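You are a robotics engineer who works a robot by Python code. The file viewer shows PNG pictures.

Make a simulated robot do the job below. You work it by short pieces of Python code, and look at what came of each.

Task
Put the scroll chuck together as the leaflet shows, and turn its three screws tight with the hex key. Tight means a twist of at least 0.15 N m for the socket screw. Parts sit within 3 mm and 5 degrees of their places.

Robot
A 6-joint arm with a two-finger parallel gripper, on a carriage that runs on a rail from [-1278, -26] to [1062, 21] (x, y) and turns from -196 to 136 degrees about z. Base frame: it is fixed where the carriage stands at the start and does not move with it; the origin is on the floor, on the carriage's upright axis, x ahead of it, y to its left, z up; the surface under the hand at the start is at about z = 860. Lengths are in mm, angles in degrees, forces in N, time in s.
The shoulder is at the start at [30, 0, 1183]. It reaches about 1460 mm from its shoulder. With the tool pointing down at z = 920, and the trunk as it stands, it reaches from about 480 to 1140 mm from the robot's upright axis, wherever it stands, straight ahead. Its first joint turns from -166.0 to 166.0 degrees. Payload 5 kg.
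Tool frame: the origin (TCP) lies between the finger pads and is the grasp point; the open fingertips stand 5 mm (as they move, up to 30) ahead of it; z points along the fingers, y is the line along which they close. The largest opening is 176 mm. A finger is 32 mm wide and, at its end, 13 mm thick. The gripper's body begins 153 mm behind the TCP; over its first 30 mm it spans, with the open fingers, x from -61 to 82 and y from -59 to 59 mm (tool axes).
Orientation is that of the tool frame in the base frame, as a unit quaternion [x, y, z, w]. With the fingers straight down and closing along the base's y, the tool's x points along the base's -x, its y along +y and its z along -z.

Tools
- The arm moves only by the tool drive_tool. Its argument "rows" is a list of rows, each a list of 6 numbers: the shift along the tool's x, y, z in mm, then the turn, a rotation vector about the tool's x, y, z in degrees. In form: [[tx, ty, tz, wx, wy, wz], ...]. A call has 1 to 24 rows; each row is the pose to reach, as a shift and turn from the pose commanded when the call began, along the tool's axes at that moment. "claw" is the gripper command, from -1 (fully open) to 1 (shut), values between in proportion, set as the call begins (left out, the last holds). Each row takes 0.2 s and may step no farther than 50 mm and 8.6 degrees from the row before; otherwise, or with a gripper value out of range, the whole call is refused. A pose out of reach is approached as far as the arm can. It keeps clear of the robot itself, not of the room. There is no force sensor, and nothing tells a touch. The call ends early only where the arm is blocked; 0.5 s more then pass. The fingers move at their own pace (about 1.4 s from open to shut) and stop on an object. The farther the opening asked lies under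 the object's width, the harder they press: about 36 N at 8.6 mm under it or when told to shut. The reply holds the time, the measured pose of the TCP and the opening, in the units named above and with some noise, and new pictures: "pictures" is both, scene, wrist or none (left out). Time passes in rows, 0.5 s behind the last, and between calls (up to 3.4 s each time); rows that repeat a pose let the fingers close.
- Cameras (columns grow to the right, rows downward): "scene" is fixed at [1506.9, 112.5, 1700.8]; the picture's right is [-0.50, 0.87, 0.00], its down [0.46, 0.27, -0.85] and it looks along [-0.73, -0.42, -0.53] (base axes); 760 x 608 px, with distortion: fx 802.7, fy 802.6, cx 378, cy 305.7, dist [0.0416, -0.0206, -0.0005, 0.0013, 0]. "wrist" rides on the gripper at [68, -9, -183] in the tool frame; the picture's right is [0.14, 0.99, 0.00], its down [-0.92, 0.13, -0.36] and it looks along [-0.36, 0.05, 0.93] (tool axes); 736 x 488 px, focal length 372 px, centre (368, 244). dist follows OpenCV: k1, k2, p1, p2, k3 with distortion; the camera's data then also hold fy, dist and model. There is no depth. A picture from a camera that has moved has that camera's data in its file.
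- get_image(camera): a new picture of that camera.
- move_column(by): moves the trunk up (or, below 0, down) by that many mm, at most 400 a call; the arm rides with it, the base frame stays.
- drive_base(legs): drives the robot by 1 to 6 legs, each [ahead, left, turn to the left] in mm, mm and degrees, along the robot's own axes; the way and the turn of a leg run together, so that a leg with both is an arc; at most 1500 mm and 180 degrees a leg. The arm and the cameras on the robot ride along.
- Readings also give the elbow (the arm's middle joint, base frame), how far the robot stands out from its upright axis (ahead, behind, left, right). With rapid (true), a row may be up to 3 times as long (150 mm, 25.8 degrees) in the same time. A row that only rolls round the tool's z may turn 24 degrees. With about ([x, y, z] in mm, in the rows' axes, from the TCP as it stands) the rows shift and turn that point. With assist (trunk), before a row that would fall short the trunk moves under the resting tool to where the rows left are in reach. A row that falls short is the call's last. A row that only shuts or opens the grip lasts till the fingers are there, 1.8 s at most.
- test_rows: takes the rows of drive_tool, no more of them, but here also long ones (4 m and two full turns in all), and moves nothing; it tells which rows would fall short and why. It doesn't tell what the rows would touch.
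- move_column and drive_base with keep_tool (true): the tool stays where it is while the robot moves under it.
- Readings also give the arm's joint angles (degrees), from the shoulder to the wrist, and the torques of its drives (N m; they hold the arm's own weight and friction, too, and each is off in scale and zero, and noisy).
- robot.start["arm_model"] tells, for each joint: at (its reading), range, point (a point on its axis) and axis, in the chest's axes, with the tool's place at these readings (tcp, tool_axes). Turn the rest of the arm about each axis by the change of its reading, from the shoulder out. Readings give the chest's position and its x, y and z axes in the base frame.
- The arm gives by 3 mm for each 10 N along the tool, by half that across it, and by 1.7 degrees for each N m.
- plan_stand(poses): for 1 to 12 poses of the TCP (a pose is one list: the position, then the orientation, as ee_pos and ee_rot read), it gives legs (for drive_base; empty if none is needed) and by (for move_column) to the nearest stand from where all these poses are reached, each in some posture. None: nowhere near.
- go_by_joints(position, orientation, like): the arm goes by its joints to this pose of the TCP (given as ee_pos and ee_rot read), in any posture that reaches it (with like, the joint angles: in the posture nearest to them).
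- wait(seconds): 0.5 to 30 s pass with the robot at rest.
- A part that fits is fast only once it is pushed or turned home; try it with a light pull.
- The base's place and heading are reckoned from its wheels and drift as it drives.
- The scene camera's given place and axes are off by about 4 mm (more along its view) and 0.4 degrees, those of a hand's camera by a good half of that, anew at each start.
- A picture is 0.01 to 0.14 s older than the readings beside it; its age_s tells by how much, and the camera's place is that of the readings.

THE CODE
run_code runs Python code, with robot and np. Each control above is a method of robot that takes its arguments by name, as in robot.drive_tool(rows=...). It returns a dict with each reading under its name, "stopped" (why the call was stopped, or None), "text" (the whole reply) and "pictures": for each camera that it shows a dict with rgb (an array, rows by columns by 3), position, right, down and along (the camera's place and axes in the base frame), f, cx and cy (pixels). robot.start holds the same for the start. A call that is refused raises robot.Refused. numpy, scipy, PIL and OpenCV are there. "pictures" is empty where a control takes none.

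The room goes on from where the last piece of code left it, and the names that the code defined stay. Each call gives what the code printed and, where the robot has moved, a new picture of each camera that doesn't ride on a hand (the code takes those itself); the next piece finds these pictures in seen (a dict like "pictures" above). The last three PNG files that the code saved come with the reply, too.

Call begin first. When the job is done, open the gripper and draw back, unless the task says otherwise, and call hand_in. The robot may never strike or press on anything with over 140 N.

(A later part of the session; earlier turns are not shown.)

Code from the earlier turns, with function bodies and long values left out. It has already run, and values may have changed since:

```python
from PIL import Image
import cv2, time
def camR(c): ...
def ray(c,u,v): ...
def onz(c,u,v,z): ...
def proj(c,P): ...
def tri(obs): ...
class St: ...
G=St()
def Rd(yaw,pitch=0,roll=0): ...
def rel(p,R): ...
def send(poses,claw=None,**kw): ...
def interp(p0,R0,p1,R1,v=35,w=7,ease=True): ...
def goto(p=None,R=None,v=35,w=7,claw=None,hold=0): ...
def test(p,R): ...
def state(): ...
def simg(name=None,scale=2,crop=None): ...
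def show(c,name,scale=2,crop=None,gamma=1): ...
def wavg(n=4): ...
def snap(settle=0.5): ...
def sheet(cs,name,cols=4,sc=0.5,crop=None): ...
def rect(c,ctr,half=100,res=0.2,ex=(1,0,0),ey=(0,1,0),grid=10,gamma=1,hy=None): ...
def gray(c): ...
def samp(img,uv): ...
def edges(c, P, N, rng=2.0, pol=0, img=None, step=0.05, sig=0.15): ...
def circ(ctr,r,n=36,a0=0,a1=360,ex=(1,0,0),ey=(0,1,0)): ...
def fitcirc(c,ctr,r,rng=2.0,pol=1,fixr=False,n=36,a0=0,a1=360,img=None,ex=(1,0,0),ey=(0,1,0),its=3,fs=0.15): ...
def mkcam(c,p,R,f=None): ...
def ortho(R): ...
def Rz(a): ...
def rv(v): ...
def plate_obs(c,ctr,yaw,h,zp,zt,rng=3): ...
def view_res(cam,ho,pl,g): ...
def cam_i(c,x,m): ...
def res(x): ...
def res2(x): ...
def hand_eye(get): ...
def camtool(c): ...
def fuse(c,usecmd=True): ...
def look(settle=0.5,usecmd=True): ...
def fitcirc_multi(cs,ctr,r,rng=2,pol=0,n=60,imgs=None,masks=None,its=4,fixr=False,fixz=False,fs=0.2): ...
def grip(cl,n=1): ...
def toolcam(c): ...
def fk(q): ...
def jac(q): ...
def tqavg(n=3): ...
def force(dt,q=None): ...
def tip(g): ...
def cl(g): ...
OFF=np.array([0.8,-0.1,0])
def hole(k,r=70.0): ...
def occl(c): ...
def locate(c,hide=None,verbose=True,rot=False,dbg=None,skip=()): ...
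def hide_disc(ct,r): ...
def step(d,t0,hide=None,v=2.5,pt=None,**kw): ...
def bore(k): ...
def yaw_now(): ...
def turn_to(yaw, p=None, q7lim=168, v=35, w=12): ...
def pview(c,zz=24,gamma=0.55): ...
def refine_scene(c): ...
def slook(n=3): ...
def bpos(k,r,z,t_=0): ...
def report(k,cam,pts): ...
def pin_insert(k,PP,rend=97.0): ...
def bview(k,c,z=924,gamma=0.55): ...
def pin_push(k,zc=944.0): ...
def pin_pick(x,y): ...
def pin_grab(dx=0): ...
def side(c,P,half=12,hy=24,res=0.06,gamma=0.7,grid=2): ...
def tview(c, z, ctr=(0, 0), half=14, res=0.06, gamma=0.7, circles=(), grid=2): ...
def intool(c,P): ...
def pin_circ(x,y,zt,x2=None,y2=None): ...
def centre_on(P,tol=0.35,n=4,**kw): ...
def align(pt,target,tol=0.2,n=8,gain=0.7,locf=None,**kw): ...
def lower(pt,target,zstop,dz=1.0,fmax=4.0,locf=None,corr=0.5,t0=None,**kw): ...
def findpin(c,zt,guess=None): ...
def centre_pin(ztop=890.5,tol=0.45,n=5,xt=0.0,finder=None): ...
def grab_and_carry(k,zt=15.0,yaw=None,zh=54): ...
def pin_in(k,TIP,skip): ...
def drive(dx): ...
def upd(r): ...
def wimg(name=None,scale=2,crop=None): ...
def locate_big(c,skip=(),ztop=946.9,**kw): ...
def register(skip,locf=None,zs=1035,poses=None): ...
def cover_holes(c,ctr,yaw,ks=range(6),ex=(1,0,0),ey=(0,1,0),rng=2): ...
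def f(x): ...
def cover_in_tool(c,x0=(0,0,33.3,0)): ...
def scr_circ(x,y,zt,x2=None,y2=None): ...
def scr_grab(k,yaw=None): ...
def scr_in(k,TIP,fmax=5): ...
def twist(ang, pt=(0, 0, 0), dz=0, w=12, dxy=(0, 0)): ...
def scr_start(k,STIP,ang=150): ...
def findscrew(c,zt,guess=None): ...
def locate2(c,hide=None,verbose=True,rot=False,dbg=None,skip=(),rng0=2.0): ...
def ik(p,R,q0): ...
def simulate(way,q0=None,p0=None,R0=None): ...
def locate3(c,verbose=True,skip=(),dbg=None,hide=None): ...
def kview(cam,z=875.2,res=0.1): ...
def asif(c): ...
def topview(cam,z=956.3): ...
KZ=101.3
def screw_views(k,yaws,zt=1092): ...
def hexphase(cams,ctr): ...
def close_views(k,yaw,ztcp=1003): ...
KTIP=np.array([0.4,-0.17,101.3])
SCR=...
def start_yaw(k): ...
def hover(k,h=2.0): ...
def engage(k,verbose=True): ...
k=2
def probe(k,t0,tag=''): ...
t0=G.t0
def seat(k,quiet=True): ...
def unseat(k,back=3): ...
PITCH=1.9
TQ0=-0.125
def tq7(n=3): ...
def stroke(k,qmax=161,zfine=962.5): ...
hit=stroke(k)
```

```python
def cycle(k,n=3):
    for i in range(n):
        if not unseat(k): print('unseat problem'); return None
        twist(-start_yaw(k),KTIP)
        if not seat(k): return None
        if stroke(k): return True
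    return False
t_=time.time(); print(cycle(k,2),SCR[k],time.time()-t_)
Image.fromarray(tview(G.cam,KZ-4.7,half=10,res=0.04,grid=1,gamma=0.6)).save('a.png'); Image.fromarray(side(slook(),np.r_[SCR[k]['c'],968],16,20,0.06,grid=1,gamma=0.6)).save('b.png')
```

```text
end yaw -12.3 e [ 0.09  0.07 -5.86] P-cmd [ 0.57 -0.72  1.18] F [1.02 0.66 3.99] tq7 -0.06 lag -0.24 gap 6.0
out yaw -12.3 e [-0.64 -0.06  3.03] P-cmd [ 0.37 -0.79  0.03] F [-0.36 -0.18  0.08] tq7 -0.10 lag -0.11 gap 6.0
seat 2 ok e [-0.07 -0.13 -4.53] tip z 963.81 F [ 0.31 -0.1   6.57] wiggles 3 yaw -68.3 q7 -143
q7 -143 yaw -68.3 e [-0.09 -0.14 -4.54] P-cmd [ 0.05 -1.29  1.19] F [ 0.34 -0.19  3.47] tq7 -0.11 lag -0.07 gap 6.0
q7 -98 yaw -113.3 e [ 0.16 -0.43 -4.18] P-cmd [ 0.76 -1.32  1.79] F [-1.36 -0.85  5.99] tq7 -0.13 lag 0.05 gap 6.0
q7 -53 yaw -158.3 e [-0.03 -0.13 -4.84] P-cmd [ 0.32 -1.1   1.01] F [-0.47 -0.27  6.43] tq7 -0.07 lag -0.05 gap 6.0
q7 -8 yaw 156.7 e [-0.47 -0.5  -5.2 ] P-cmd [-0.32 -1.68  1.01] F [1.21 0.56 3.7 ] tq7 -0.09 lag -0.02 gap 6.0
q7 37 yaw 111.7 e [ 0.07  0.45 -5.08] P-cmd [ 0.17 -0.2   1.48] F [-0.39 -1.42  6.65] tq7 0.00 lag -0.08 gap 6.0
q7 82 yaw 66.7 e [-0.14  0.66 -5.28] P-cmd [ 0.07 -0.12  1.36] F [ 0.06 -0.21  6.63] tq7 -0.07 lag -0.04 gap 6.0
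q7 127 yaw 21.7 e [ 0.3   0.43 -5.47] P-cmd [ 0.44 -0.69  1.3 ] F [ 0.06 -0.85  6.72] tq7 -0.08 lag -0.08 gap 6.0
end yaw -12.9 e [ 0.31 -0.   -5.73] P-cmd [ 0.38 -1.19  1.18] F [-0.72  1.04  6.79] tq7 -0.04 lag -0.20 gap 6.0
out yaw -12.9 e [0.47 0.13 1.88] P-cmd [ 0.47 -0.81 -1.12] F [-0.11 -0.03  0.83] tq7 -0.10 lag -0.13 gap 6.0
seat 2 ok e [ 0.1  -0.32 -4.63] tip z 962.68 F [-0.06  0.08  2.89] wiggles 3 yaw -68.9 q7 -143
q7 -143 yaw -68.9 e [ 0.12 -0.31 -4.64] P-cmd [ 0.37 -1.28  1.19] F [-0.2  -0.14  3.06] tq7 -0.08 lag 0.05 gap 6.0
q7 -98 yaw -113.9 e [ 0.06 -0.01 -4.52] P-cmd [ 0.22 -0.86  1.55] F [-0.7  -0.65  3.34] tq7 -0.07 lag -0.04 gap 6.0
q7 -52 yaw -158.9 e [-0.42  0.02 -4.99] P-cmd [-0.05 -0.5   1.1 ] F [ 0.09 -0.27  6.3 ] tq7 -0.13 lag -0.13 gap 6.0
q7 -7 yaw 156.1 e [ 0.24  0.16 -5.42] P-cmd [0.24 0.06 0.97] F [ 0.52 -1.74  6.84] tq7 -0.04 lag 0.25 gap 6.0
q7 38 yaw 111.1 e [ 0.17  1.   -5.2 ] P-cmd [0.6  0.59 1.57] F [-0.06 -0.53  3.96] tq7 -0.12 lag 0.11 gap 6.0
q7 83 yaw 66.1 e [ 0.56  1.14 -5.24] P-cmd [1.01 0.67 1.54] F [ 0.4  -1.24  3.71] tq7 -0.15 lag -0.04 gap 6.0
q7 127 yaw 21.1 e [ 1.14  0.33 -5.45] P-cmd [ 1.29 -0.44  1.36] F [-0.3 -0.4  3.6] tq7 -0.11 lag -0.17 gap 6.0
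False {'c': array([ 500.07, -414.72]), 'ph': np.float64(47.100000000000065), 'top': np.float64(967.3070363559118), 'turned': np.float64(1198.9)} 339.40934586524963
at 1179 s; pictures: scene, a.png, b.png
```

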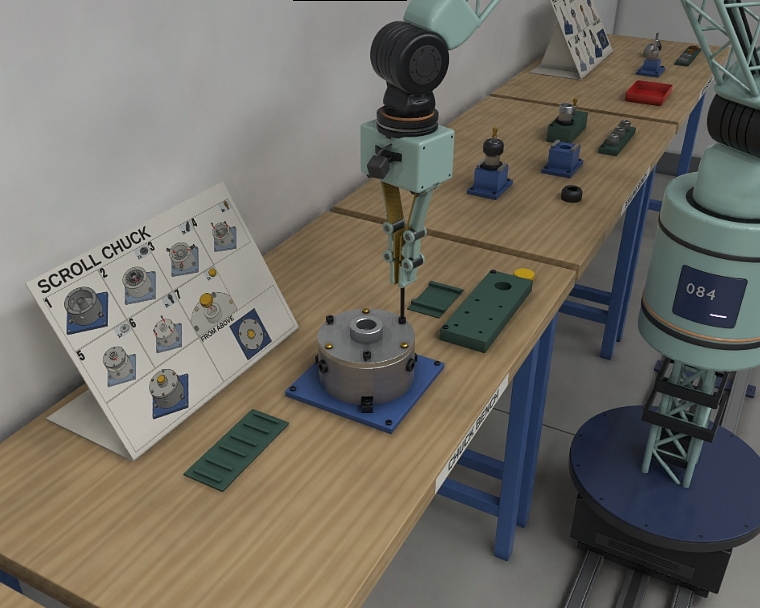

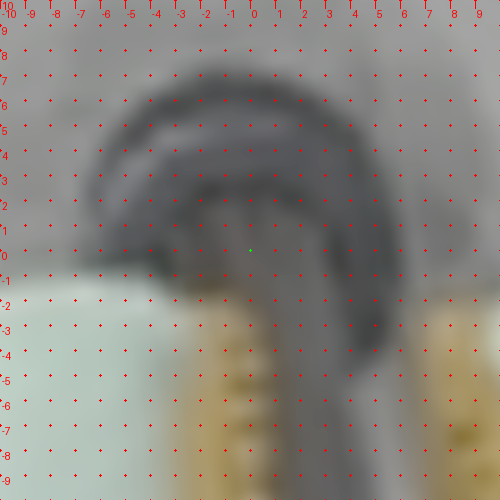

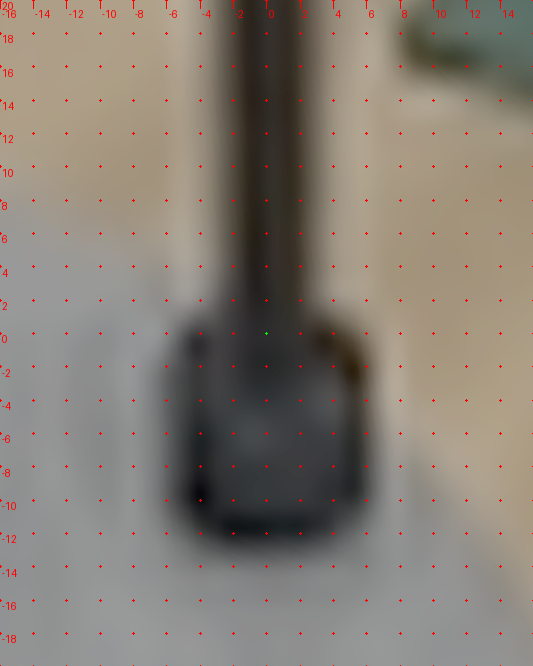

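```python
PITCH=1.25; TQ0=-0.105
t_=time.time(); print(cycle(k,1), SCR[k], time.time()-t_)
Image.fromarray(tview(G.cam,KZ-4.7,half=10,res=0.04,grid=1,gamma=0.6)).save('a.png'); Image.fromarray(side(slook(),np.r_[SCR[k]['c'],968],16,20,0.06,grid=1,gamma=0.6)).save('b.png')
```

```text
end yaw -10.9 e [ 0.79 -0.18 -5.89] P-cmd [ 0.65 -0.6   1.01] F [0.28 0.01 3.54] tq7 -0.07 lag -0.19 gap 6.0
out yaw -10.9 e [ 0.87 -0.04  3.72] P-cmd [ 1.14 -0.58  0.73] F [-0.12 -0.29 -0.51] tq7 -0.16 lag -0.16 gap 6.0
seat 2 ok e [-0.04  0.62 -4.48] tip z 961.64 F [ 0.07 -0.3   3.35] wiggles 6 yaw -82.9 q7 -129
q7 -129 yaw -82.9 e [-0.06  0.61 -4.49] P-cmd [0.52 0.62 1.19] F [ 0.17 -0.39  3.21] tq7 -0.11 lag 0.27 gap 6.0
q7 -84 yaw -127.9 e [ 0.35  0.26 -4.64] P-cmd [0.73 0.17 1.21] F [ 0.   -0.25  0.19] tq7 -0.10 lag -0.12 gap 6.0
q7 -39 yaw -172.9 e [-0.29  0.18 -4.67] P-cmd [0.44 0.44 1.32] F [ 0.1  -0.51  0.68] tq7 -0.07 lag 0.05 gap 6.0
torque 0.12166666666666666 turned 1313.9
hit yaw 162.1 e [-0.54 -0.14 -4.67] P-cmd [ 0.15 -0.1   1.34] F [ 0.4  -1.4   3.33] tq7 -0.05 lag 0.03 gap 6.0
True {'c': array([ 500.07, -414.72]), 'ph': np.float64(49.10000000000009), 'top': np.float64(966.1211355000386), 'turned': np.float64(1313.9)} 137.58385396003723
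at 1238 s; pictures: scene, a.png, b.png
```

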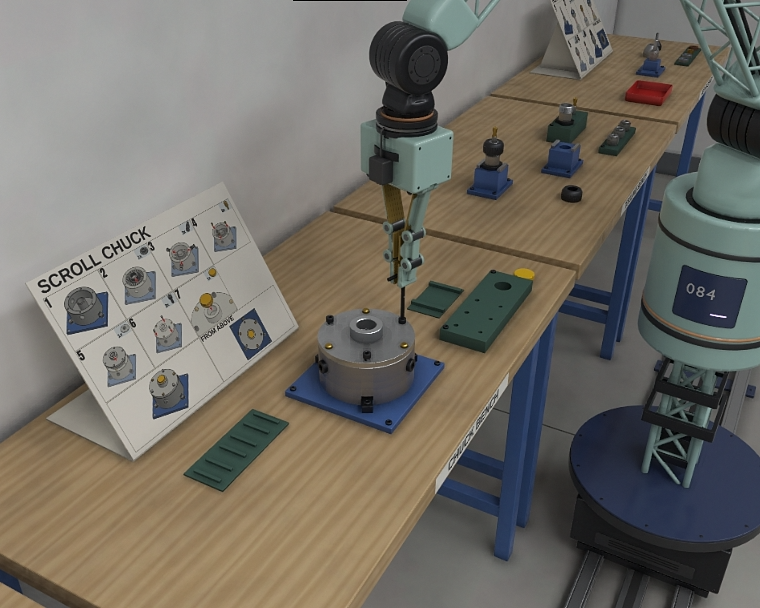

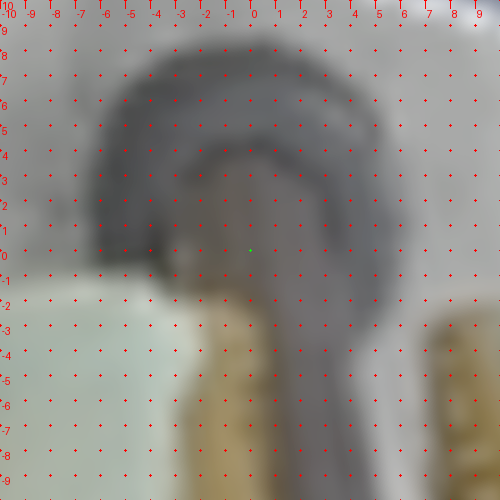

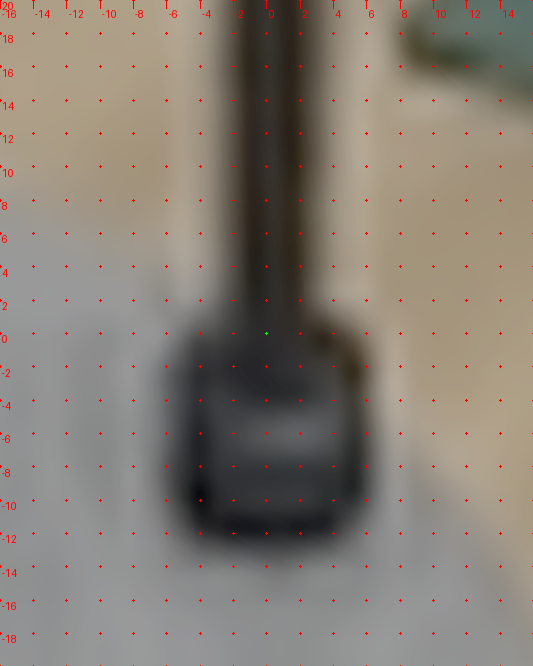

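```python
def armview(c): return rect(toolcam(c),[-8,0,9.2],32,0.07,ex=(1,0,0),ey=(0,-1,0),hy=7,grid=2,gamma=0.5)
def tighten(k,goal=0.40,n=14,a=3):
    ims=[armview(G.cam)]
    for i in range(n):
        if G.q[6]+a>169: print('joint end'); return False,ims
        twist(a,KTIP); SCR[k]['turned']+=a; t=tq7(5); probe(k,G.t0,'T %.3f'%t)
        if t>goal: ims.append(armview(G.cam)); return True,ims
    ims.append(armview(G.cam)); return False,ims
ok,ims=tighten(k,n=8); sheet(ims,'a.png',1,1)
```

```text
T 0.133 yaw 159.1 e [-0.82 -0.22 -4.55] P-cmd [-0.08 -0.4   1.46] F [ 0.75 -1.84  0.55] tq7 0.02 lag 0.12 gap 6.0
T 0.141 yaw 156.1 e [-0.93 -0.31 -4.77] P-cmd [ 0.15 -0.35  1.24] F [ 0.61 -1.38  0.65] tq7 -0.03 lag -0.27 gap 6.0
T 0.175 yaw 153.1 e [-1.09 -0.25 -4.97] P-cmd [-0.66  0.41  1.03] F [ 0.96 -2.1   4.15] tq7 0.00 lag -0.14 gap 6.0
T 0.173 yaw 150.1 e [-0.93  0.07 -4.93] P-cmd [-0.13  0.59  1.07] F [-0.6  -2.57  4.84] tq7 0.01 lag -0.02 gap 6.0
T 0.209 yaw 147.1 e [-0.79  0.31 -4.92] P-cmd [0.42 0.19 1.08] F [-1.43 -3.03  4.41] tq7 0.09 lag -0.05 gap 6.0
T 0.199 yaw 144.1 e [-0.77  0.19 -4.93] P-cmd [0.01 0.52 1.07] F [-1.65 -3.8   4.46] tq7 0.07 lag -0.22 gap 6.5
T 0.181 yaw 141.1 e [-0.63  0.08 -4.94] P-cmd [0.76 0.62 1.06] F [-0.75 -3.66  1.27] tq7 0.10 lag -0.05 gap 6.1
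T 0.239 yaw 138.1 e [-0.56  0.19 -4.92] P-cmd [0.66 0.48 1.09] F [-1.65 -2.74  1.17] tq7 0.05 lag -0.04 gap 6.0
at 1267 s; pictures: scene, a.png
```

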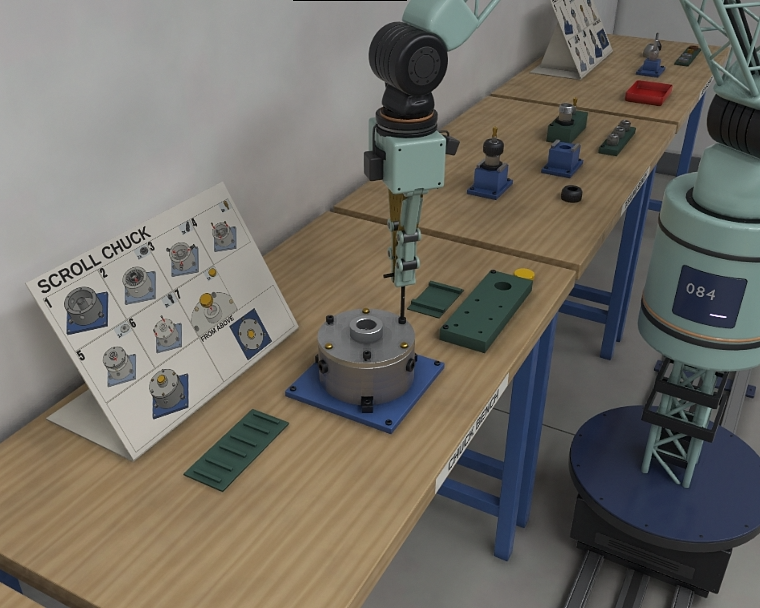

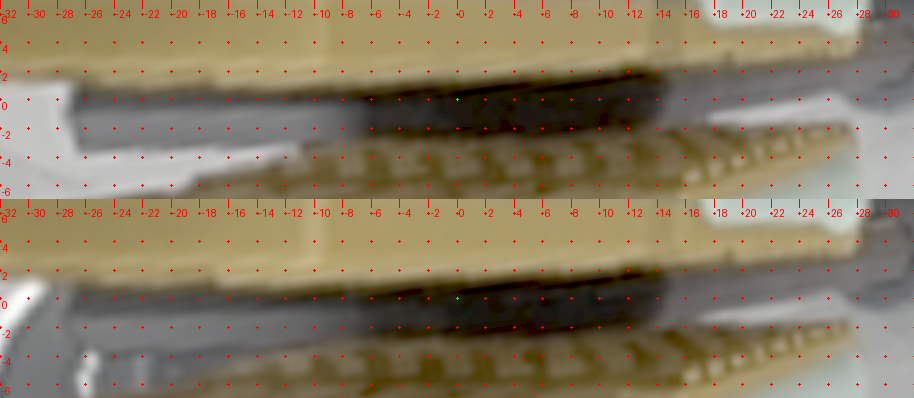

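```python
ok,ims=tighten(k,goal=0.35,n=8,a=5); sheet(ims,'a.png',1,1); print(ok,SCR[k])
```

```text
T 0.269 yaw 133.1 e [-0.41 -0.04 -4.91] P-cmd [0.55 0.51 1.1 ] F [-1.58 -4.29  4.31] tq7 0.09 lag 0.05 gap 6.6
T 0.265 yaw 128.1 e [-0.72 -0.22 -4.96] P-cmd [0.12 0.04 1.04] F [-2.17 -3.98  4.57] tq7 0.17 lag 0.06 gap 6.6
T 0.299 yaw 123.1 e [-0.72 -0.12 -4.88] P-cmd [-0.05 -0.03  1.12] F [ 0.24 -3.52  4.09] tq7 0.19 lag 0.28 gap 6.6
T 0.295 yaw 118.1 e [-0.98 -0.23 -5.02] P-cmd [0.21 0.03 0.99] F [-1.27 -1.37 -0.14] tq7 0.14 lag 0.09 gap 6.6
T 0.353 yaw 113.1 e [-0.96 -0.23 -4.87] P-cmd [-0.24  0.08  1.13] F [-0.29 -2.66  0.17] tq7 0.15 lag 0.43 gap 6.6
True {'c': array([ 500.07, -414.72]), 'ph': np.float64(49.10000000000009), 'top': np.float64(966.1211355000386), 'turned': np.float64(1362.9)}
at 1285 s; pictures: scene, a.png
```

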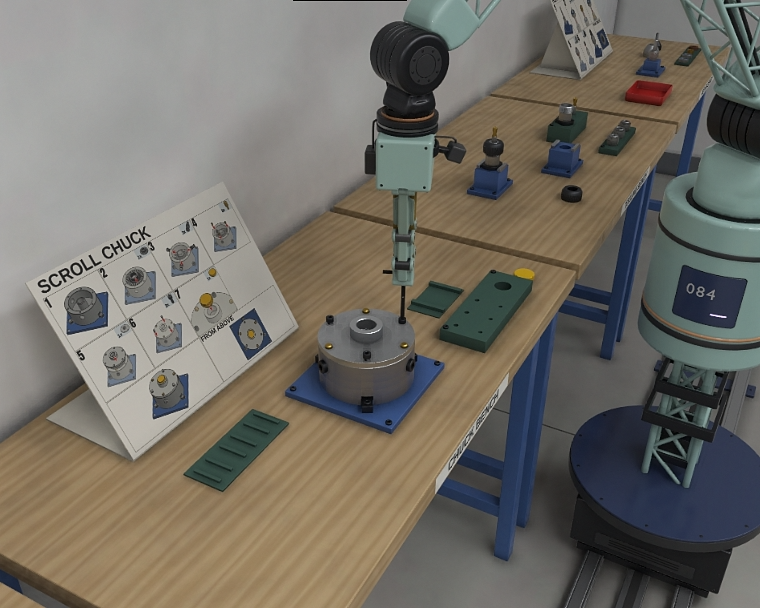

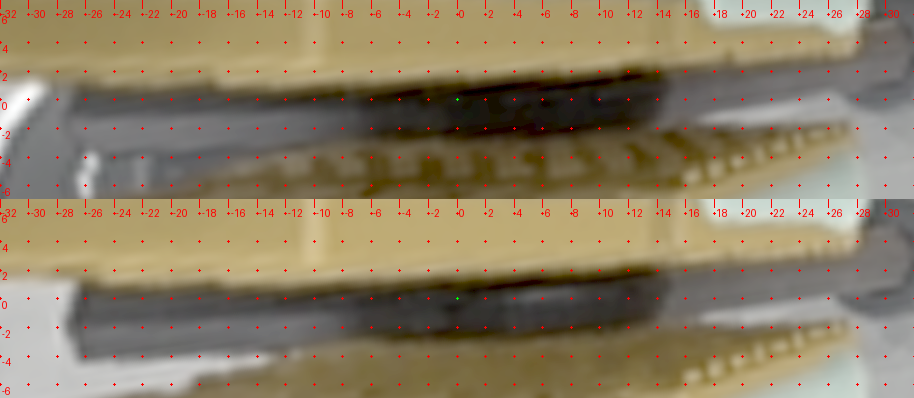

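```python
for a in (-2,-2,4,3):
    twist(a,KTIP); t=tq7(5); probe(k,G.t0,'a %d T %.3f'%(a,t))
twist(-2,KTIP); print(tq7(3))
unseat(k,2); SCR[k]['done']=True
goto(G.cp+[0,0,25],v=8); c=look(); sheet([tview(c,KZ,half=10,res=0.04,grid=1,gamma=0.6)],'a.png',1,1); sheet([armview(c)],'b.png',1,1)
```

```text
a -2 T 0.137 yaw 115.1 e [-0.9   0.47 -4.72] P-cmd [0.42 0.11 1.28] F [-0.49 -1.21 -1.06] tq7 -0.05 lag -0.08 gap 5.9
a -2 T 0.019 yaw 117.1 e [-0.5   0.27 -4.83] P-cmd [0.04 0.17 1.18] F [-0.33 -0.44  3.67] tq7 -0.12 lag -0.43 gap 5.9
a 4 T 0.249 yaw 113.1 e [-1.14 -0.32 -5.05] P-cmd [-0.31 -0.17  0.96] F [-0.45 -0.79  0.26] tq7 0.08 lag 0.08 gap 6.5
a 3 T 0.341 yaw 110.1 e [-0.88  0.12 -4.8 ] P-cmd [-0.22  0.46  1.21] F [-0.47 -0.49  3.73] tq7 0.12 lag -0.08 gap 6.5
0.055
end yaw 114.1 e [-0.33  0.34 -4.88] P-cmd [0.49 0.31 1.13] F [-0.87 -0.57 -0.38] tq7 -0.09 lag -0.12 gap 6.1
out yaw 114.1 e [0.17 0.73 3.64] P-cmd [0.53 0.63 0.64] F [ 0.08 -0.08  0.78] tq7 -0.10 lag -0.16 gap 6.1
at 1306 s; pictures: scene, a.png, b.png
```

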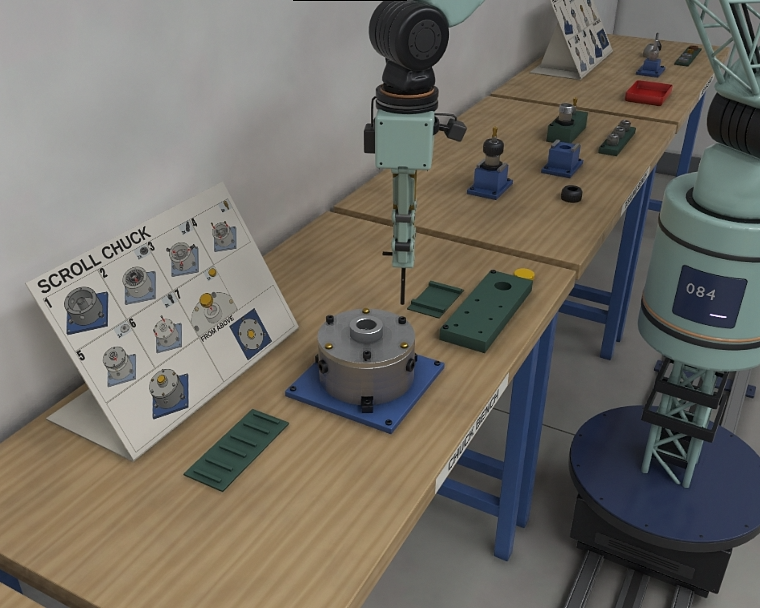

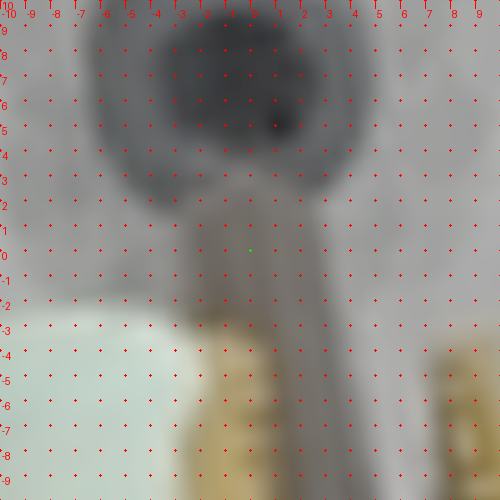

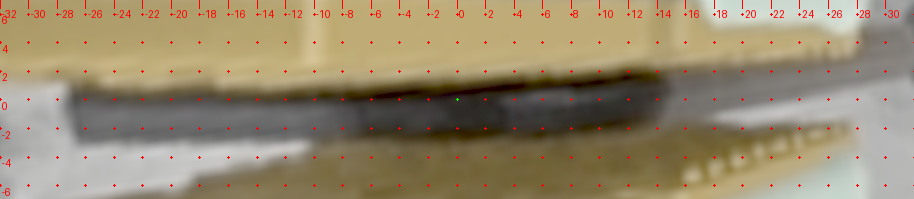

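```python
goto([G.cp[0],G.cp[1],1100]); goto([561,-410,1100]); c=look(); sheet([tview(c,KZ,half=10,res=0.04,grid=1,gamma=0.6)],'a.png',1,1)
k=0
goto(np.r_[SCR[k]['c'],1092]-OFF,v=20); twist(-start_yaw(k),KTIP); state()
```

```text
p [ 621.08 -411.24 1092.64] dp [1.19 0.26 0.64] dR [-0.08 -0.08 -0.09] gap 6.1 q [  27.2   41.7    0.    80.5   -0.1   57.8 -118.2] tq [  0.44 -83.78   1.56 -20.47  -0.46  -0.09   0.01] t 1314.4
at 1314 s; pictures: scene, a.png
```

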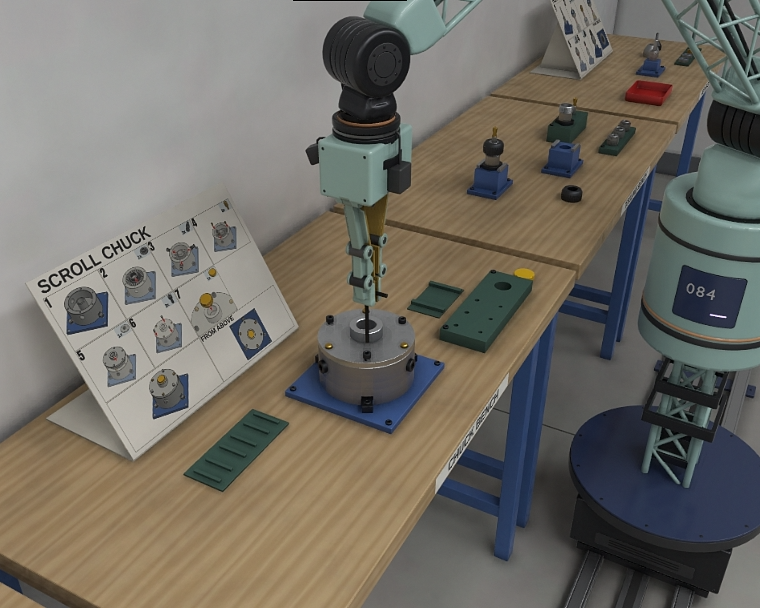

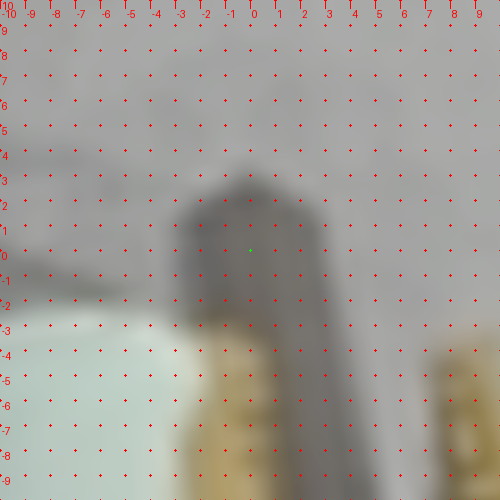

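```python
KTIP=np.array([-0.1,-0.08,101.3])
ok=seat(k)
if ok: print(stroke(k,zfine=962.0),SCR[k])
```

```text
seat 0 ok e [-0.29  0.37 -5.19] tip z 965.81 F [ 0.15 -0.1   3.61] wiggles 13 yaw -129.0 q7 -78
q7 -78 yaw -129.0 e [-0.06 -0.05 -5.13] P-cmd [ 0.01 -0.47  1.26] F [-0.08  0.65  0.09] tq7 -0.14 lag -0.08 gap 6.1
q7 -33 yaw -174.0 e [-0.18 -0.17 -5.39] P-cmd [ 0.25 -0.07  1.12] F [1.01 0.53 0.41] tq7 -0.07 lag 0.14 gap 6.1
q7 12 yaw 141.0 e [-0.17  0.22 -5.64] P-cmd [0.49 0.68 1.07] F [ 0.17 -0.57  3.38] tq7 -0.11 lag 0.08 gap 6.1
q7 57 yaw 96.0 e [ 0.29  0.11 -5.62] P-cmd [0.43 0.68 1.32] F [-0.03 -1.72  3.46] tq7 -0.10 lag -0.08 gap 6.1
q7 101 yaw 51.0 e [ 0.2   0.07 -6.04] P-cmd [0.52 0.01 0.99] F [-0.25 -0.28  0.39] tq7 -0.20 lag 0.21 gap 6.1
q7 146 yaw 6.0 e [ 0.5  -0.06 -6.36] P-cmd [0.79 0.03 0.96] F [-1.02 -0.96  3.66] tq7 -0.11 lag 0.02 gap 6.1
False {'c': array([ 621.19, -412.29]), 'ph': 31.0, 'top': 971.0, 'turned': 240}
at 1372 s; pictures: scene
```

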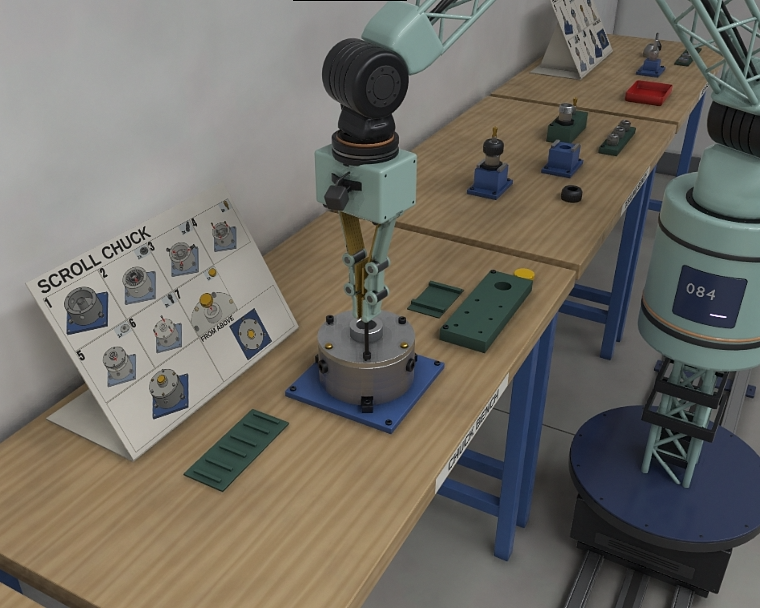

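```python
def cycle(k,n=3):
    for i in range(n):
        if not unseat(k,2.5): print('unseat problem'); return None
        twist(-start_yaw(k),KTIP)
        if not seat(k): return None
        if stroke(k,zfine=900): return True
    return False
print(cycle(k,2),SCR[k])
```

```text
end yaw -6.5 e [ 0.53 -0.43 -6.19] P-cmd [ 0.77 -0.6   1.32] F [-0.09  0.09  3.55] tq7 -0.15 lag 0.10 gap 6.1
out yaw -6.5 e [-0.64 -0.39  2.59] P-cmd [-0.16 -0.48 -0.41] F [-0.01 -0.17 -0.42] tq7 -0.09 lag 0.13 gap 6.1
seat 0 ok e [-0.18 -0.43 -4.26] tip z 965.25 F [-0.08 -0.61  3.04] wiggles 6 yaw -78.5 q7 -129
q7 -129 yaw -78.5 e [-0.13 -0.27 -4.73] P-cmd [ 0.32 -0.12  0.73] F [-0.44 -1.95  0.95] tq7 -0.06 lag 0.09 gap 6.1
q7 -83 yaw -123.5 e [-0.28  0.37 -4.91] P-cmd [0.16 1.02 0.99] F [ 0.47 -1.95  1.3 ] tq7 -0.03 lag -0.02 gap 6.1
q7 -39 yaw -168.5 e [ 0.    0.34 -4.84] P-cmd [-0.42  0.28  1.34] F [ 1.24 -1.51  4.2 ] tq7 -0.03 lag 0.19 gap 6.1
q7 6 yaw 146.5 e [-0.12 -0.01 -5.17] P-cmd [ 0.13 -0.18  1.09] F [ 0.46 -0.36  4.32] tq7 -0.09 lag -0.10 gap 6.1
q7 51 yaw 101.5 e [-0.01 -0.17 -4.97] P-cmd [0.19 0.02 1.51] F [ 0.16 -1.7   4.57] tq7 -0.15 lag 0.13 gap 6.1
q7 96 yaw 56.5 e [-0.19 -0.13 -5.57] P-cmd [-0.15 -0.6   0.88] F [ 0.11 -0.16  4.35] tq7 -0.09 lag -0.12 gap 6.1
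q7 141 yaw 11.5 e [ 0.17  0.2  -5.89] P-cmd [ 0.7  -0.08  0.91] F [ 0.91 -0.33  3.86] tq7 -0.04 lag -0.22 gap 6.1
end yaw -8.7 e [-0.16  0.22 -5.91] P-cmd [-0.38 -0.34  1.13] F [ 0.08 -0.51  5.58] tq7 -0.10 lag -0.07 gap 6.1
out yaw -8.7 e [-0.94  0.04  1.89] P-cmd [-0.43 -0.03 -1.11] F [ 0.12 -0.09  0.45] tq7 -0.08 lag -0.06 gap 6.1
seat 0 ok e [ 0.02  0.4  -4.67] tip z 963.63 F [-1.23 -0.41  2.83] wiggles 0 yaw -68.7 q7 -138
q7 -138 yaw -68.7 e [ 0.12  0.31 -4.97] P-cmd [0.38 0.78 0.9 ] F [-0.68  1.35  2.67] tq7 -0.08 lag -0.18 gap 6.1
q7 -94 yaw -113.7 e [ 0.44 -0.71 -4.65] P-cmd [ 0.2  -0.23  1.56] F [-0.52  2.92  5.83] tq7 -0.13 lag -0.15 gap 6.1
q7 -48 yaw -158.7 e [-0.32 -0.57 -4.68] P-cmd [-0.33  0.27  1.47] F [-0.53  0.44  4.03] tq7 -0.20 lag -0.11 gap 6.1
q7 -3 yaw 156.3 e [ 0.22 -0.04 -5.01] P-cmd [0.15 0.85 1.13] F [-1.13 -0.56  4.18] tq7 -0.12 lag -0.18 gap 6.1
q7 42 yaw 111.3 e [ 0.13 -0.67 -4.99] P-cmd [ 0.13 -0.05  1.35] F [-0.58  0.29  6.21] tq7 -0.07 lag -0.20 gap 6.1
q7 87 yaw 66.3 e [-0.12 -0.48 -5.29] P-cmd [-0.79  0.7   1.11] F [-0.79 -1.11  6.59] tq7 -0.13 lag -0.09 gap 6.1
q7 131 yaw 21.3 e [ 0.04 -0.74 -5.67] P-cmd [-0.67 -0.39  0.95] F [-0.23  0.09  6.13] tq7 -0.11 lag -0.01 gap 6.1
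False {'c': array([ 621.19, -412.29]), 'ph': np.float64(51.300000000000004), 'top': np.float64(968.2985205101538), 'turned': np.float64(832.7)}
at 1490 s; pictures: scene
```

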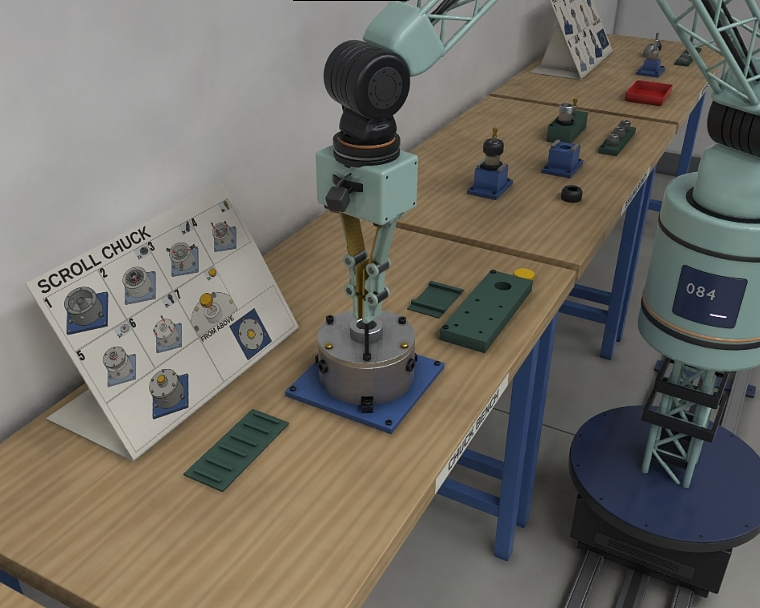

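```python
print(cycle(k,2),SCR[k],G.q[6])
```

```text
end yaw -6.2 e [ 0.2  -0.35 -5.76] P-cmd [-0.07  0.16  1.11] F [-0.31  0.05  6.9 ] tq7 -0.10 lag -0.23 gap 6.1
out yaw -6.2 e [1.44 0.31 2.99] P-cmd [ 1.22  0.83 -0.01] F [-0.28  0.12  0.73] tq7 -0.10 lag -0.14 gap 6.1
seat 0 ok e [ 0.09  0.1  -5.27] tip z 961.96 F [-0.34 -0.06  3.02] wiggles 0 yaw -66.2 q7 -141
q7 -141 yaw -66.2 e [-0.06  0.03 -4.75] P-cmd [-0.63  0.61  1.72] F [-0.78  0.99  8.49] tq7 -0.17 lag -0.21 gap 6.1
q7 -96 yaw -111.2 e [ 0.24 -0.08 -4.73] P-cmd [-0.66  0.86  1.59] F [-0.34  0.93  8.42] tq7 -0.15 lag 0.17 gap 6.1
q7 -51 yaw -156.2 e [-0.01 -0.19 -4.82] P-cmd [-0.47  0.58  1.42] F [-0.63 -0.09  8.25] tq7 -0.14 lag 0.08 gap 6.1
q7 -6 yaw 158.8 e [ 0.06 -0.3  -4.93] P-cmd [-0.73  0.53  1.33] F [ 0.75 -0.98  8.28] tq7 -0.15 lag 0.18 gap 6.1
q7 39 yaw 113.8 e [-0.16 -0.32 -4.98] P-cmd [-1.12  0.67  1.36] F [ 0.57 -1.14  8.7 ] tq7 -0.12 lag 0.03 gap 6.1
q7 84 yaw 68.8 e [ 0.11  0.15 -5.4 ] P-cmd [-0.86  0.58  1.01] F [ 0.09 -0.44  5.84] tq7 -0.13 lag 0.12 gap 6.1
q7 128 yaw 23.8 e [ 0.26  0.1  -5.73] P-cmd [-0.79  0.41  0.94] F [ 0.72 -1.    6.28] tq7 -0.16 lag 0.07 gap 6.1
end yaw -8.9 e [ 0.4  -0.45 -5.74] P-cmd [-0.27 -0.08  1.21] F [-0.35  0.29  8.16] tq7 -0.15 lag -0.07 gap 6.1
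out yaw -8.9 e [ 0.85 -0.07  2.34] P-cmd [ 0.45  0.46 -0.66] F [-0.18  0.05  0.39] tq7 -0.06 lag -0.07 gap 6.1
seat 0 ok e [-0.28 -0.35 -4.52] tip z 961.67 F [0.84 0.67 3.91] wiggles 4 yaw -60.9 q7 -147
q7 -146 yaw -60.9 e [-0.28 -0.42 -4.64] P-cmd [-0.99 -0.14  1.08] F [0.38 0.53 8.89] tq7 -0.16 lag -0.05 gap 6.1
q7 -102 yaw -105.9 e [-0.29  0.55 -5.02] P-cmd [-1.18  1.18  0.93] F [1.61 0.78 8.88] tq7 0.02 lag 0.07 gap 6.1
q7 -57 yaw -150.9 e [ 0.17  0.36 -4.82] P-cmd [-0.74  0.46  1.44] F [ 0.47 -0.37 10.9 ] tq7 -0.09 lag 0.06 gap 6.1
torque 0.095 turned 1272.9
hit yaw 164.1 e [ 0.12 -0.05 -5.02] P-cmd [-0.91  0.89  1.25] F [ 1.06 -1.16  9.23] tq7 -0.04 lag 0.24 gap 6.1
True {'c': array([ 621.19, -412.29]), 'ph': np.float64(51.10000000000003), 'top': np.float64(966.1924700721585), 'turned': np.float64(1272.9)} -11.7
at 1598 s; pictures: scene
```

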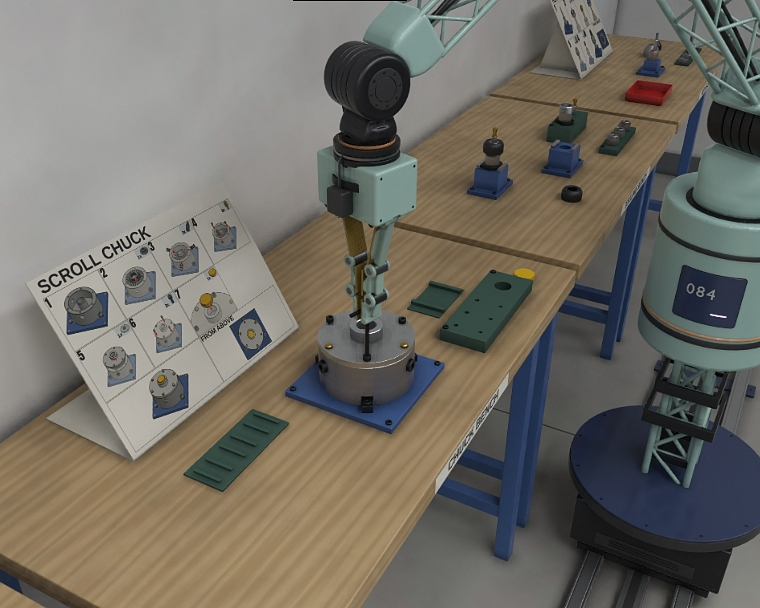

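```python
ok,ims=tighten(k,goal=0.34,n=14,a=6); sheet(ims,'a.png',1,1); print(ok,SCR[k])
```

```text
T 0.077 yaw 158.1 e [ 0.23  0.35 -5.14] P-cmd [-0.61  1.37  1.13] F [ 0.34 -2.73 11.49] tq7 -0.08 lag 0.07 gap 6.1
T 0.077 yaw 152.1 e [ 0.25  0.26 -5.06] P-cmd [-0.22  1.26  1.21] F [ 0.22 -2.75 11.27] tq7 -0.01 lag 0.18 gap 6.1
T 0.115 yaw 146.1 e [-0.06 -0.   -5.2 ] P-cmd [-0.6   1.4   1.08] F [ 1.36 -3.04  8.92] tq7 -0.02 lag 0.36 gap 6.1
T 0.189 yaw 140.1 e [-0.37 -0.28 -5.  ] P-cmd [-0.93  0.78  1.28] F [ 1.08 -3.2   9.05] tq7 0.10 lag 0.37 gap 6.1
T 0.179 yaw 134.1 e [-0.23 -0.51 -5.03] P-cmd [-0.97  0.4   1.25] F [ 0.84 -2.23  8.7 ] tq7 0.02 lag 0.27 gap 6.1
T 0.173 yaw 128.1 e [-0.37 -0.57 -4.83] P-cmd [-0.89  0.88  1.44] F [-0.41 -2.86  8.31] tq7 0.06 lag 0.16 gap 6.1
T 0.193 yaw 122.1 e [-0.38 -0.6  -4.87] P-cmd [-0.63  0.24  1.41] F [-0.48 -2.09  8.33] tq7 0.04 lag 0.10 gap 6.1
T 0.209 yaw 116.1 e [-0.58 -0.48 -4.68] P-cmd [-1.13  0.5   1.6 ] F [ 0.65 -3.26  8.81] tq7 0.01 lag 0.40 gap 6.1
T 0.333 yaw 110.1 e [-0.66 -0.78 -4.87] P-cmd [-1.33  0.4   1.4 ] F [ 0.45 -2.98  8.38] tq7 0.18 lag 0.54 gap 6.3
T 0.265 yaw 104.1 e [-0.39 -0.69 -4.89] P-cmd [-0.76  0.24  1.38] F [-1.58 -2.67  8.04] tq7 0.22 lag 0.48 gap 6.3
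T 0.317 yaw 98.1 e [-0.51 -0.69 -5.11] P-cmd [-0.78  0.47  1.16] F [-1.2  -3.53  8.37] tq7 0.19 lag 0.63 gap 6.3
T 0.353 yaw 92.1 e [-0.44 -0.85 -5.11] P-cmd [-0.59 -0.05  1.16] F [-2.31 -1.52  7.82] tq7 0.12 lag 0.65 gap 6.3
True {'c': array([ 621.19, -412.29]), 'ph': np.float64(51.10000000000003), 'top': np.float64(966.1924700721585), 'turned': np.float64(1344.9)}
at 1642 s; pictures: scene, a.png
```

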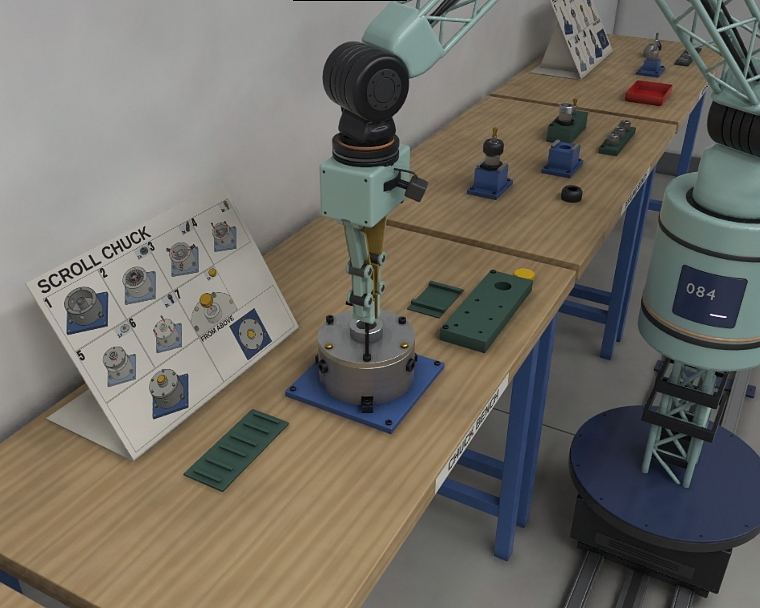

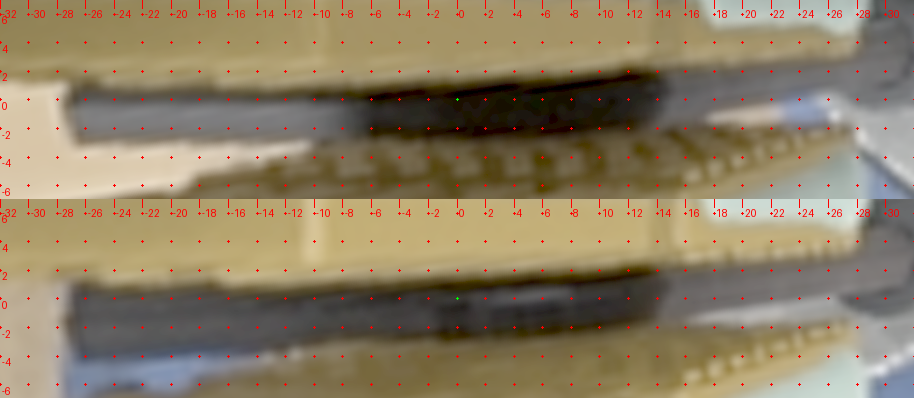

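```python
import inspect
print(state())
print(SCR)
print(KTIP, k)
```

```text
p [ 621.38 -411.44 1060.34] dp [-0.56  1.25 -0.87] dR [-0.17  0.32  0.75] gap 6.3 q [27.1 43.2  0.  81.6 -0.4 55.4 60.1] tq [ -1.01 -77.05   1.37 -18.3    0.48  -0.49   0.12] t 1642.1
None
{0: {'c': array([ 621.19, -412.29]), 'ph': np.float64(51.10000000000003), 'top': np.float64(966.1924700721585), 'turned': np.float64(1344.9)}, 2: {'c': array([ 500.07, -414.72]), 'ph': np.float64(54.10000000000012), 'top': np.float64(965.9448168450343), 'turned': np.float64(1362.9), 'done': True}, 4: {'c': array([ 562.59, -518.24]), 'ph': 6.5, 'top': 971.3, 'turned': 0}}
[ -0.1   -0.08 101.3 ] 0
at 1642 s; pictures: none, as the robot has not moved
```

```python
print('TQ0',TQ0,'T now',tq7(6))
```

```text
TQ0 -0.105 T now 0.28500000000000003
at 1645 s; pictures: scene
```

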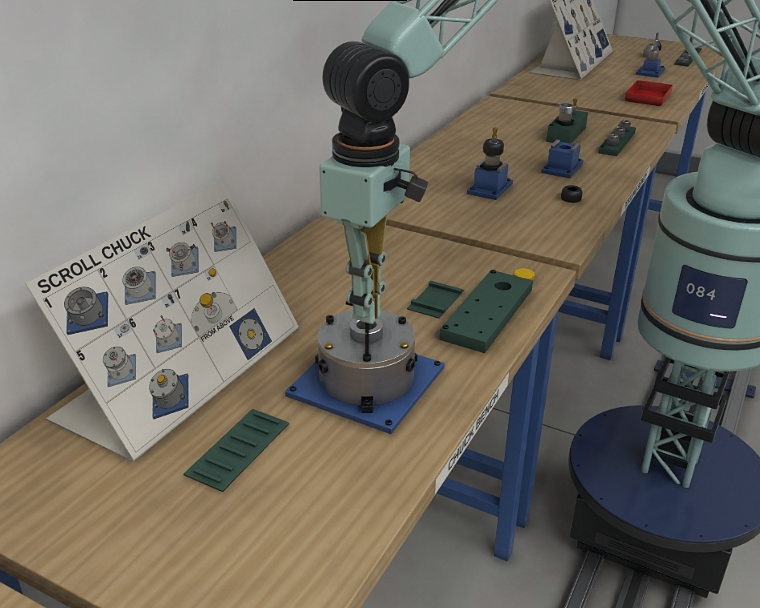

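```python
k=0
twist(5,KTIP); SCR[k]['turned']+=5; print('T',tq7(6)); probe(k,G.t0,'last')
twist(-2,KTIP); print('T',tq7(3))
r=unseat(0,2); print('unseat',r, 'T',tq7(3))
SCR[0]['done']=True
print(SCR[0])
```

```text
T 0.33999999999999997
last yaw 87.1 e [-0.42 -0.45 -5.15] P-cmd [-0.6   0.34  1.13] F [-2.15 -1.54  7.82] tq7 0.14 lag 0.51 gap 6.3
T 0.16166666666666665
end yaw 91.1 e [-0.15 -0.3  -5.07] P-cmd [-0.62  0.47  1.21] F [-1.45 -1.19  5.82] tq7 -0.06 lag -0.13 gap 6.2
out yaw 91.1 e [-0.18 -0.63  2.26] P-cmd [-0.91 -0.28 -0.74] F [ 0.2   0.01 -0.22] tq7 -0.15 lag -0.12 gap 6.2
unseat True T -0.008333333333333331
{'c': array([ 621.19, -412.29]), 'ph': np.float64(31.10000000000005), 'top': np.float64(965.8261281479513), 'turned': np.float64(1349.9), 'done': True}
at 1656 s; pictures: scene
```

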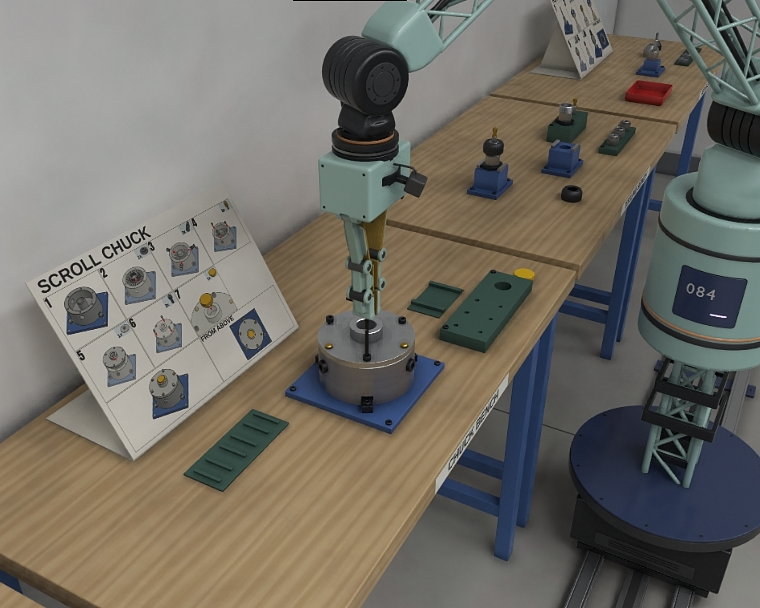

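```python
goto(G.cp+[0,0,25],v=8)
goto([561,-410,1100],v=20)
c=look(1)
print('KZ' in globals() and KZ)
state()
```

```text
101.3
p [ 560.89 -408.87 1098.64] dp [-0.11  1.13 -1.36] dR [0.   0.   0.05] gap 6.2 q [29.  37.1  0.  89.2  0.  53.7 59.8] tq [  0.94 -77.65   1.14 -19.95  -0.38  -0.05  -0.07] t 1659.6
at 1660 s; pictures: scene
```

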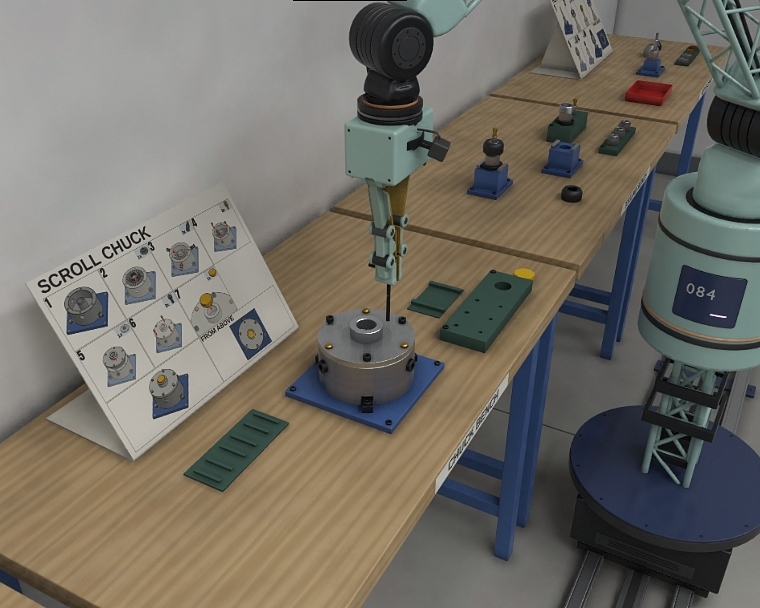

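```python
a=tview(c,KZ,half=14,res=0.04,circles=[(KTIP[0],KTIP[1],KZ,3.46)])
Image.fromarray(a).save('tip.png')
Image.fromarray(np.asarray(c['rgb']).astype(np.uint8)).save('w.png')
```

```text
at 1660 s; pictures: tip.png, w.png
```

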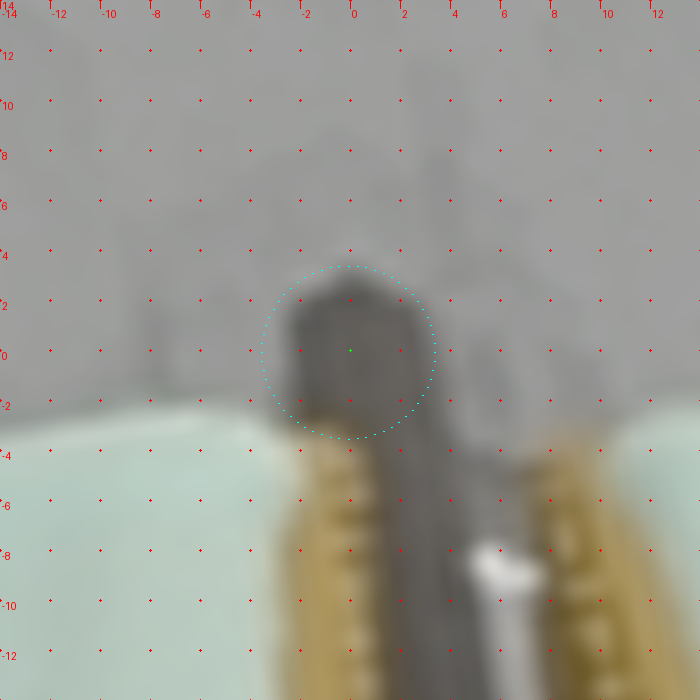

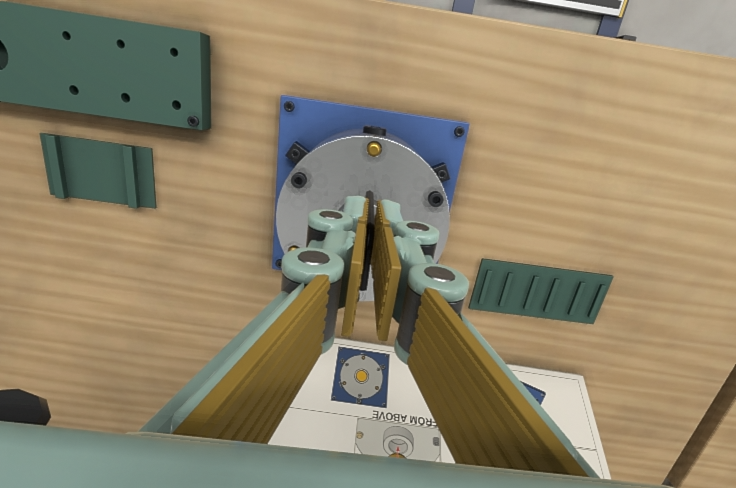

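```python
k=4
goto(np.r_[SCR[k]['c'],1092]-OFF,v=20)
print(start_yaw(k), G.q)
twist(-start_yaw(k),KTIP)
state()
ok=seat(k)
if ok:
    print(stroke(k,zfine=900))
```

```text
215.39999999999995 [35.1 42.   0.  80.2  0.1 57.9 53.7]
p [ 562.56 -517.47 1089.34] dp [ 0.85  0.9  -2.66] dR [-0.2   0.1  -0.16] gap 6.2 q [  35.    42.2    0.    79.9   -0.2   57.9 -161.4] tq [  0.6  -84.14   1.38 -20.42  -0.27  -0.09  -0.2 ] t 1667.8
seat 4 ok e [-0.39 -0.14 -5.75] tip z 965.55 F [ 1.29 -1.8   3.74] wiggles 0 yaw -53.5 q7 -161
q7 -161 yaw -53.5 e [-0.67 -0.13 -5.76] P-cmd [-1.33 -0.26  1.19] F [ 1.37 -0.45  6.1 ] tq7 -0.14 lag -0.25 gap 6.2
q7 -117 yaw -98.5 e [-0.37  0.04 -5.77] P-cmd [-0.96 -0.06  1.34] F [ 0.66 -0.49  8.48] tq7 -0.06 lag -0.02 gap 6.2
q7 -72 yaw -143.5 e [-0.05  0.14 -6.25] P-cmd [-0.5  -0.16  0.94] F [ 0.96 -0.37  9.31] tq7 -0.12 lag 0.02 gap 6.2
q7 -27 yaw 171.5 e [ 0.02  0.75 -6.82] P-cmd [-0.47  0.77  0.68] F [ 1.07 -2.35  8.78] tq7 -0.06 lag 0.16 gap 6.2
q7 18 yaw 126.5 e [ 0.03  0.55 -6.46] P-cmd [0.03 0.29 1.51] F [ 0.13 -1.14 11.19] tq7 -0.12 lag 0.02 gap 6.2
q7 63 yaw 81.5 e [-0.69  1.03 -6.37] P-cmd [-1.34  1.01  1.57] F [ 0.67 -1.83  9.  ] tq7 -0.09 lag 0.04 gap 6.2
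q7 108 yaw 36.5 e [ 0.15  0.98 -6.58] P-cmd [-1.15  1.26  1.29] F [ 2.35 -0.09  9.18] tq7 -0.04 lag 0.28 gap 6.2
q7 153 yaw -8.5 e [ 0.41  0.18 -7.03] P-cmd [-0.57  0.87  0.94] F [ 1.4  -1.43  9.06] tq7 -0.11 lag 0.19 gap 6.2
False
at 1725 s; pictures: scene
```

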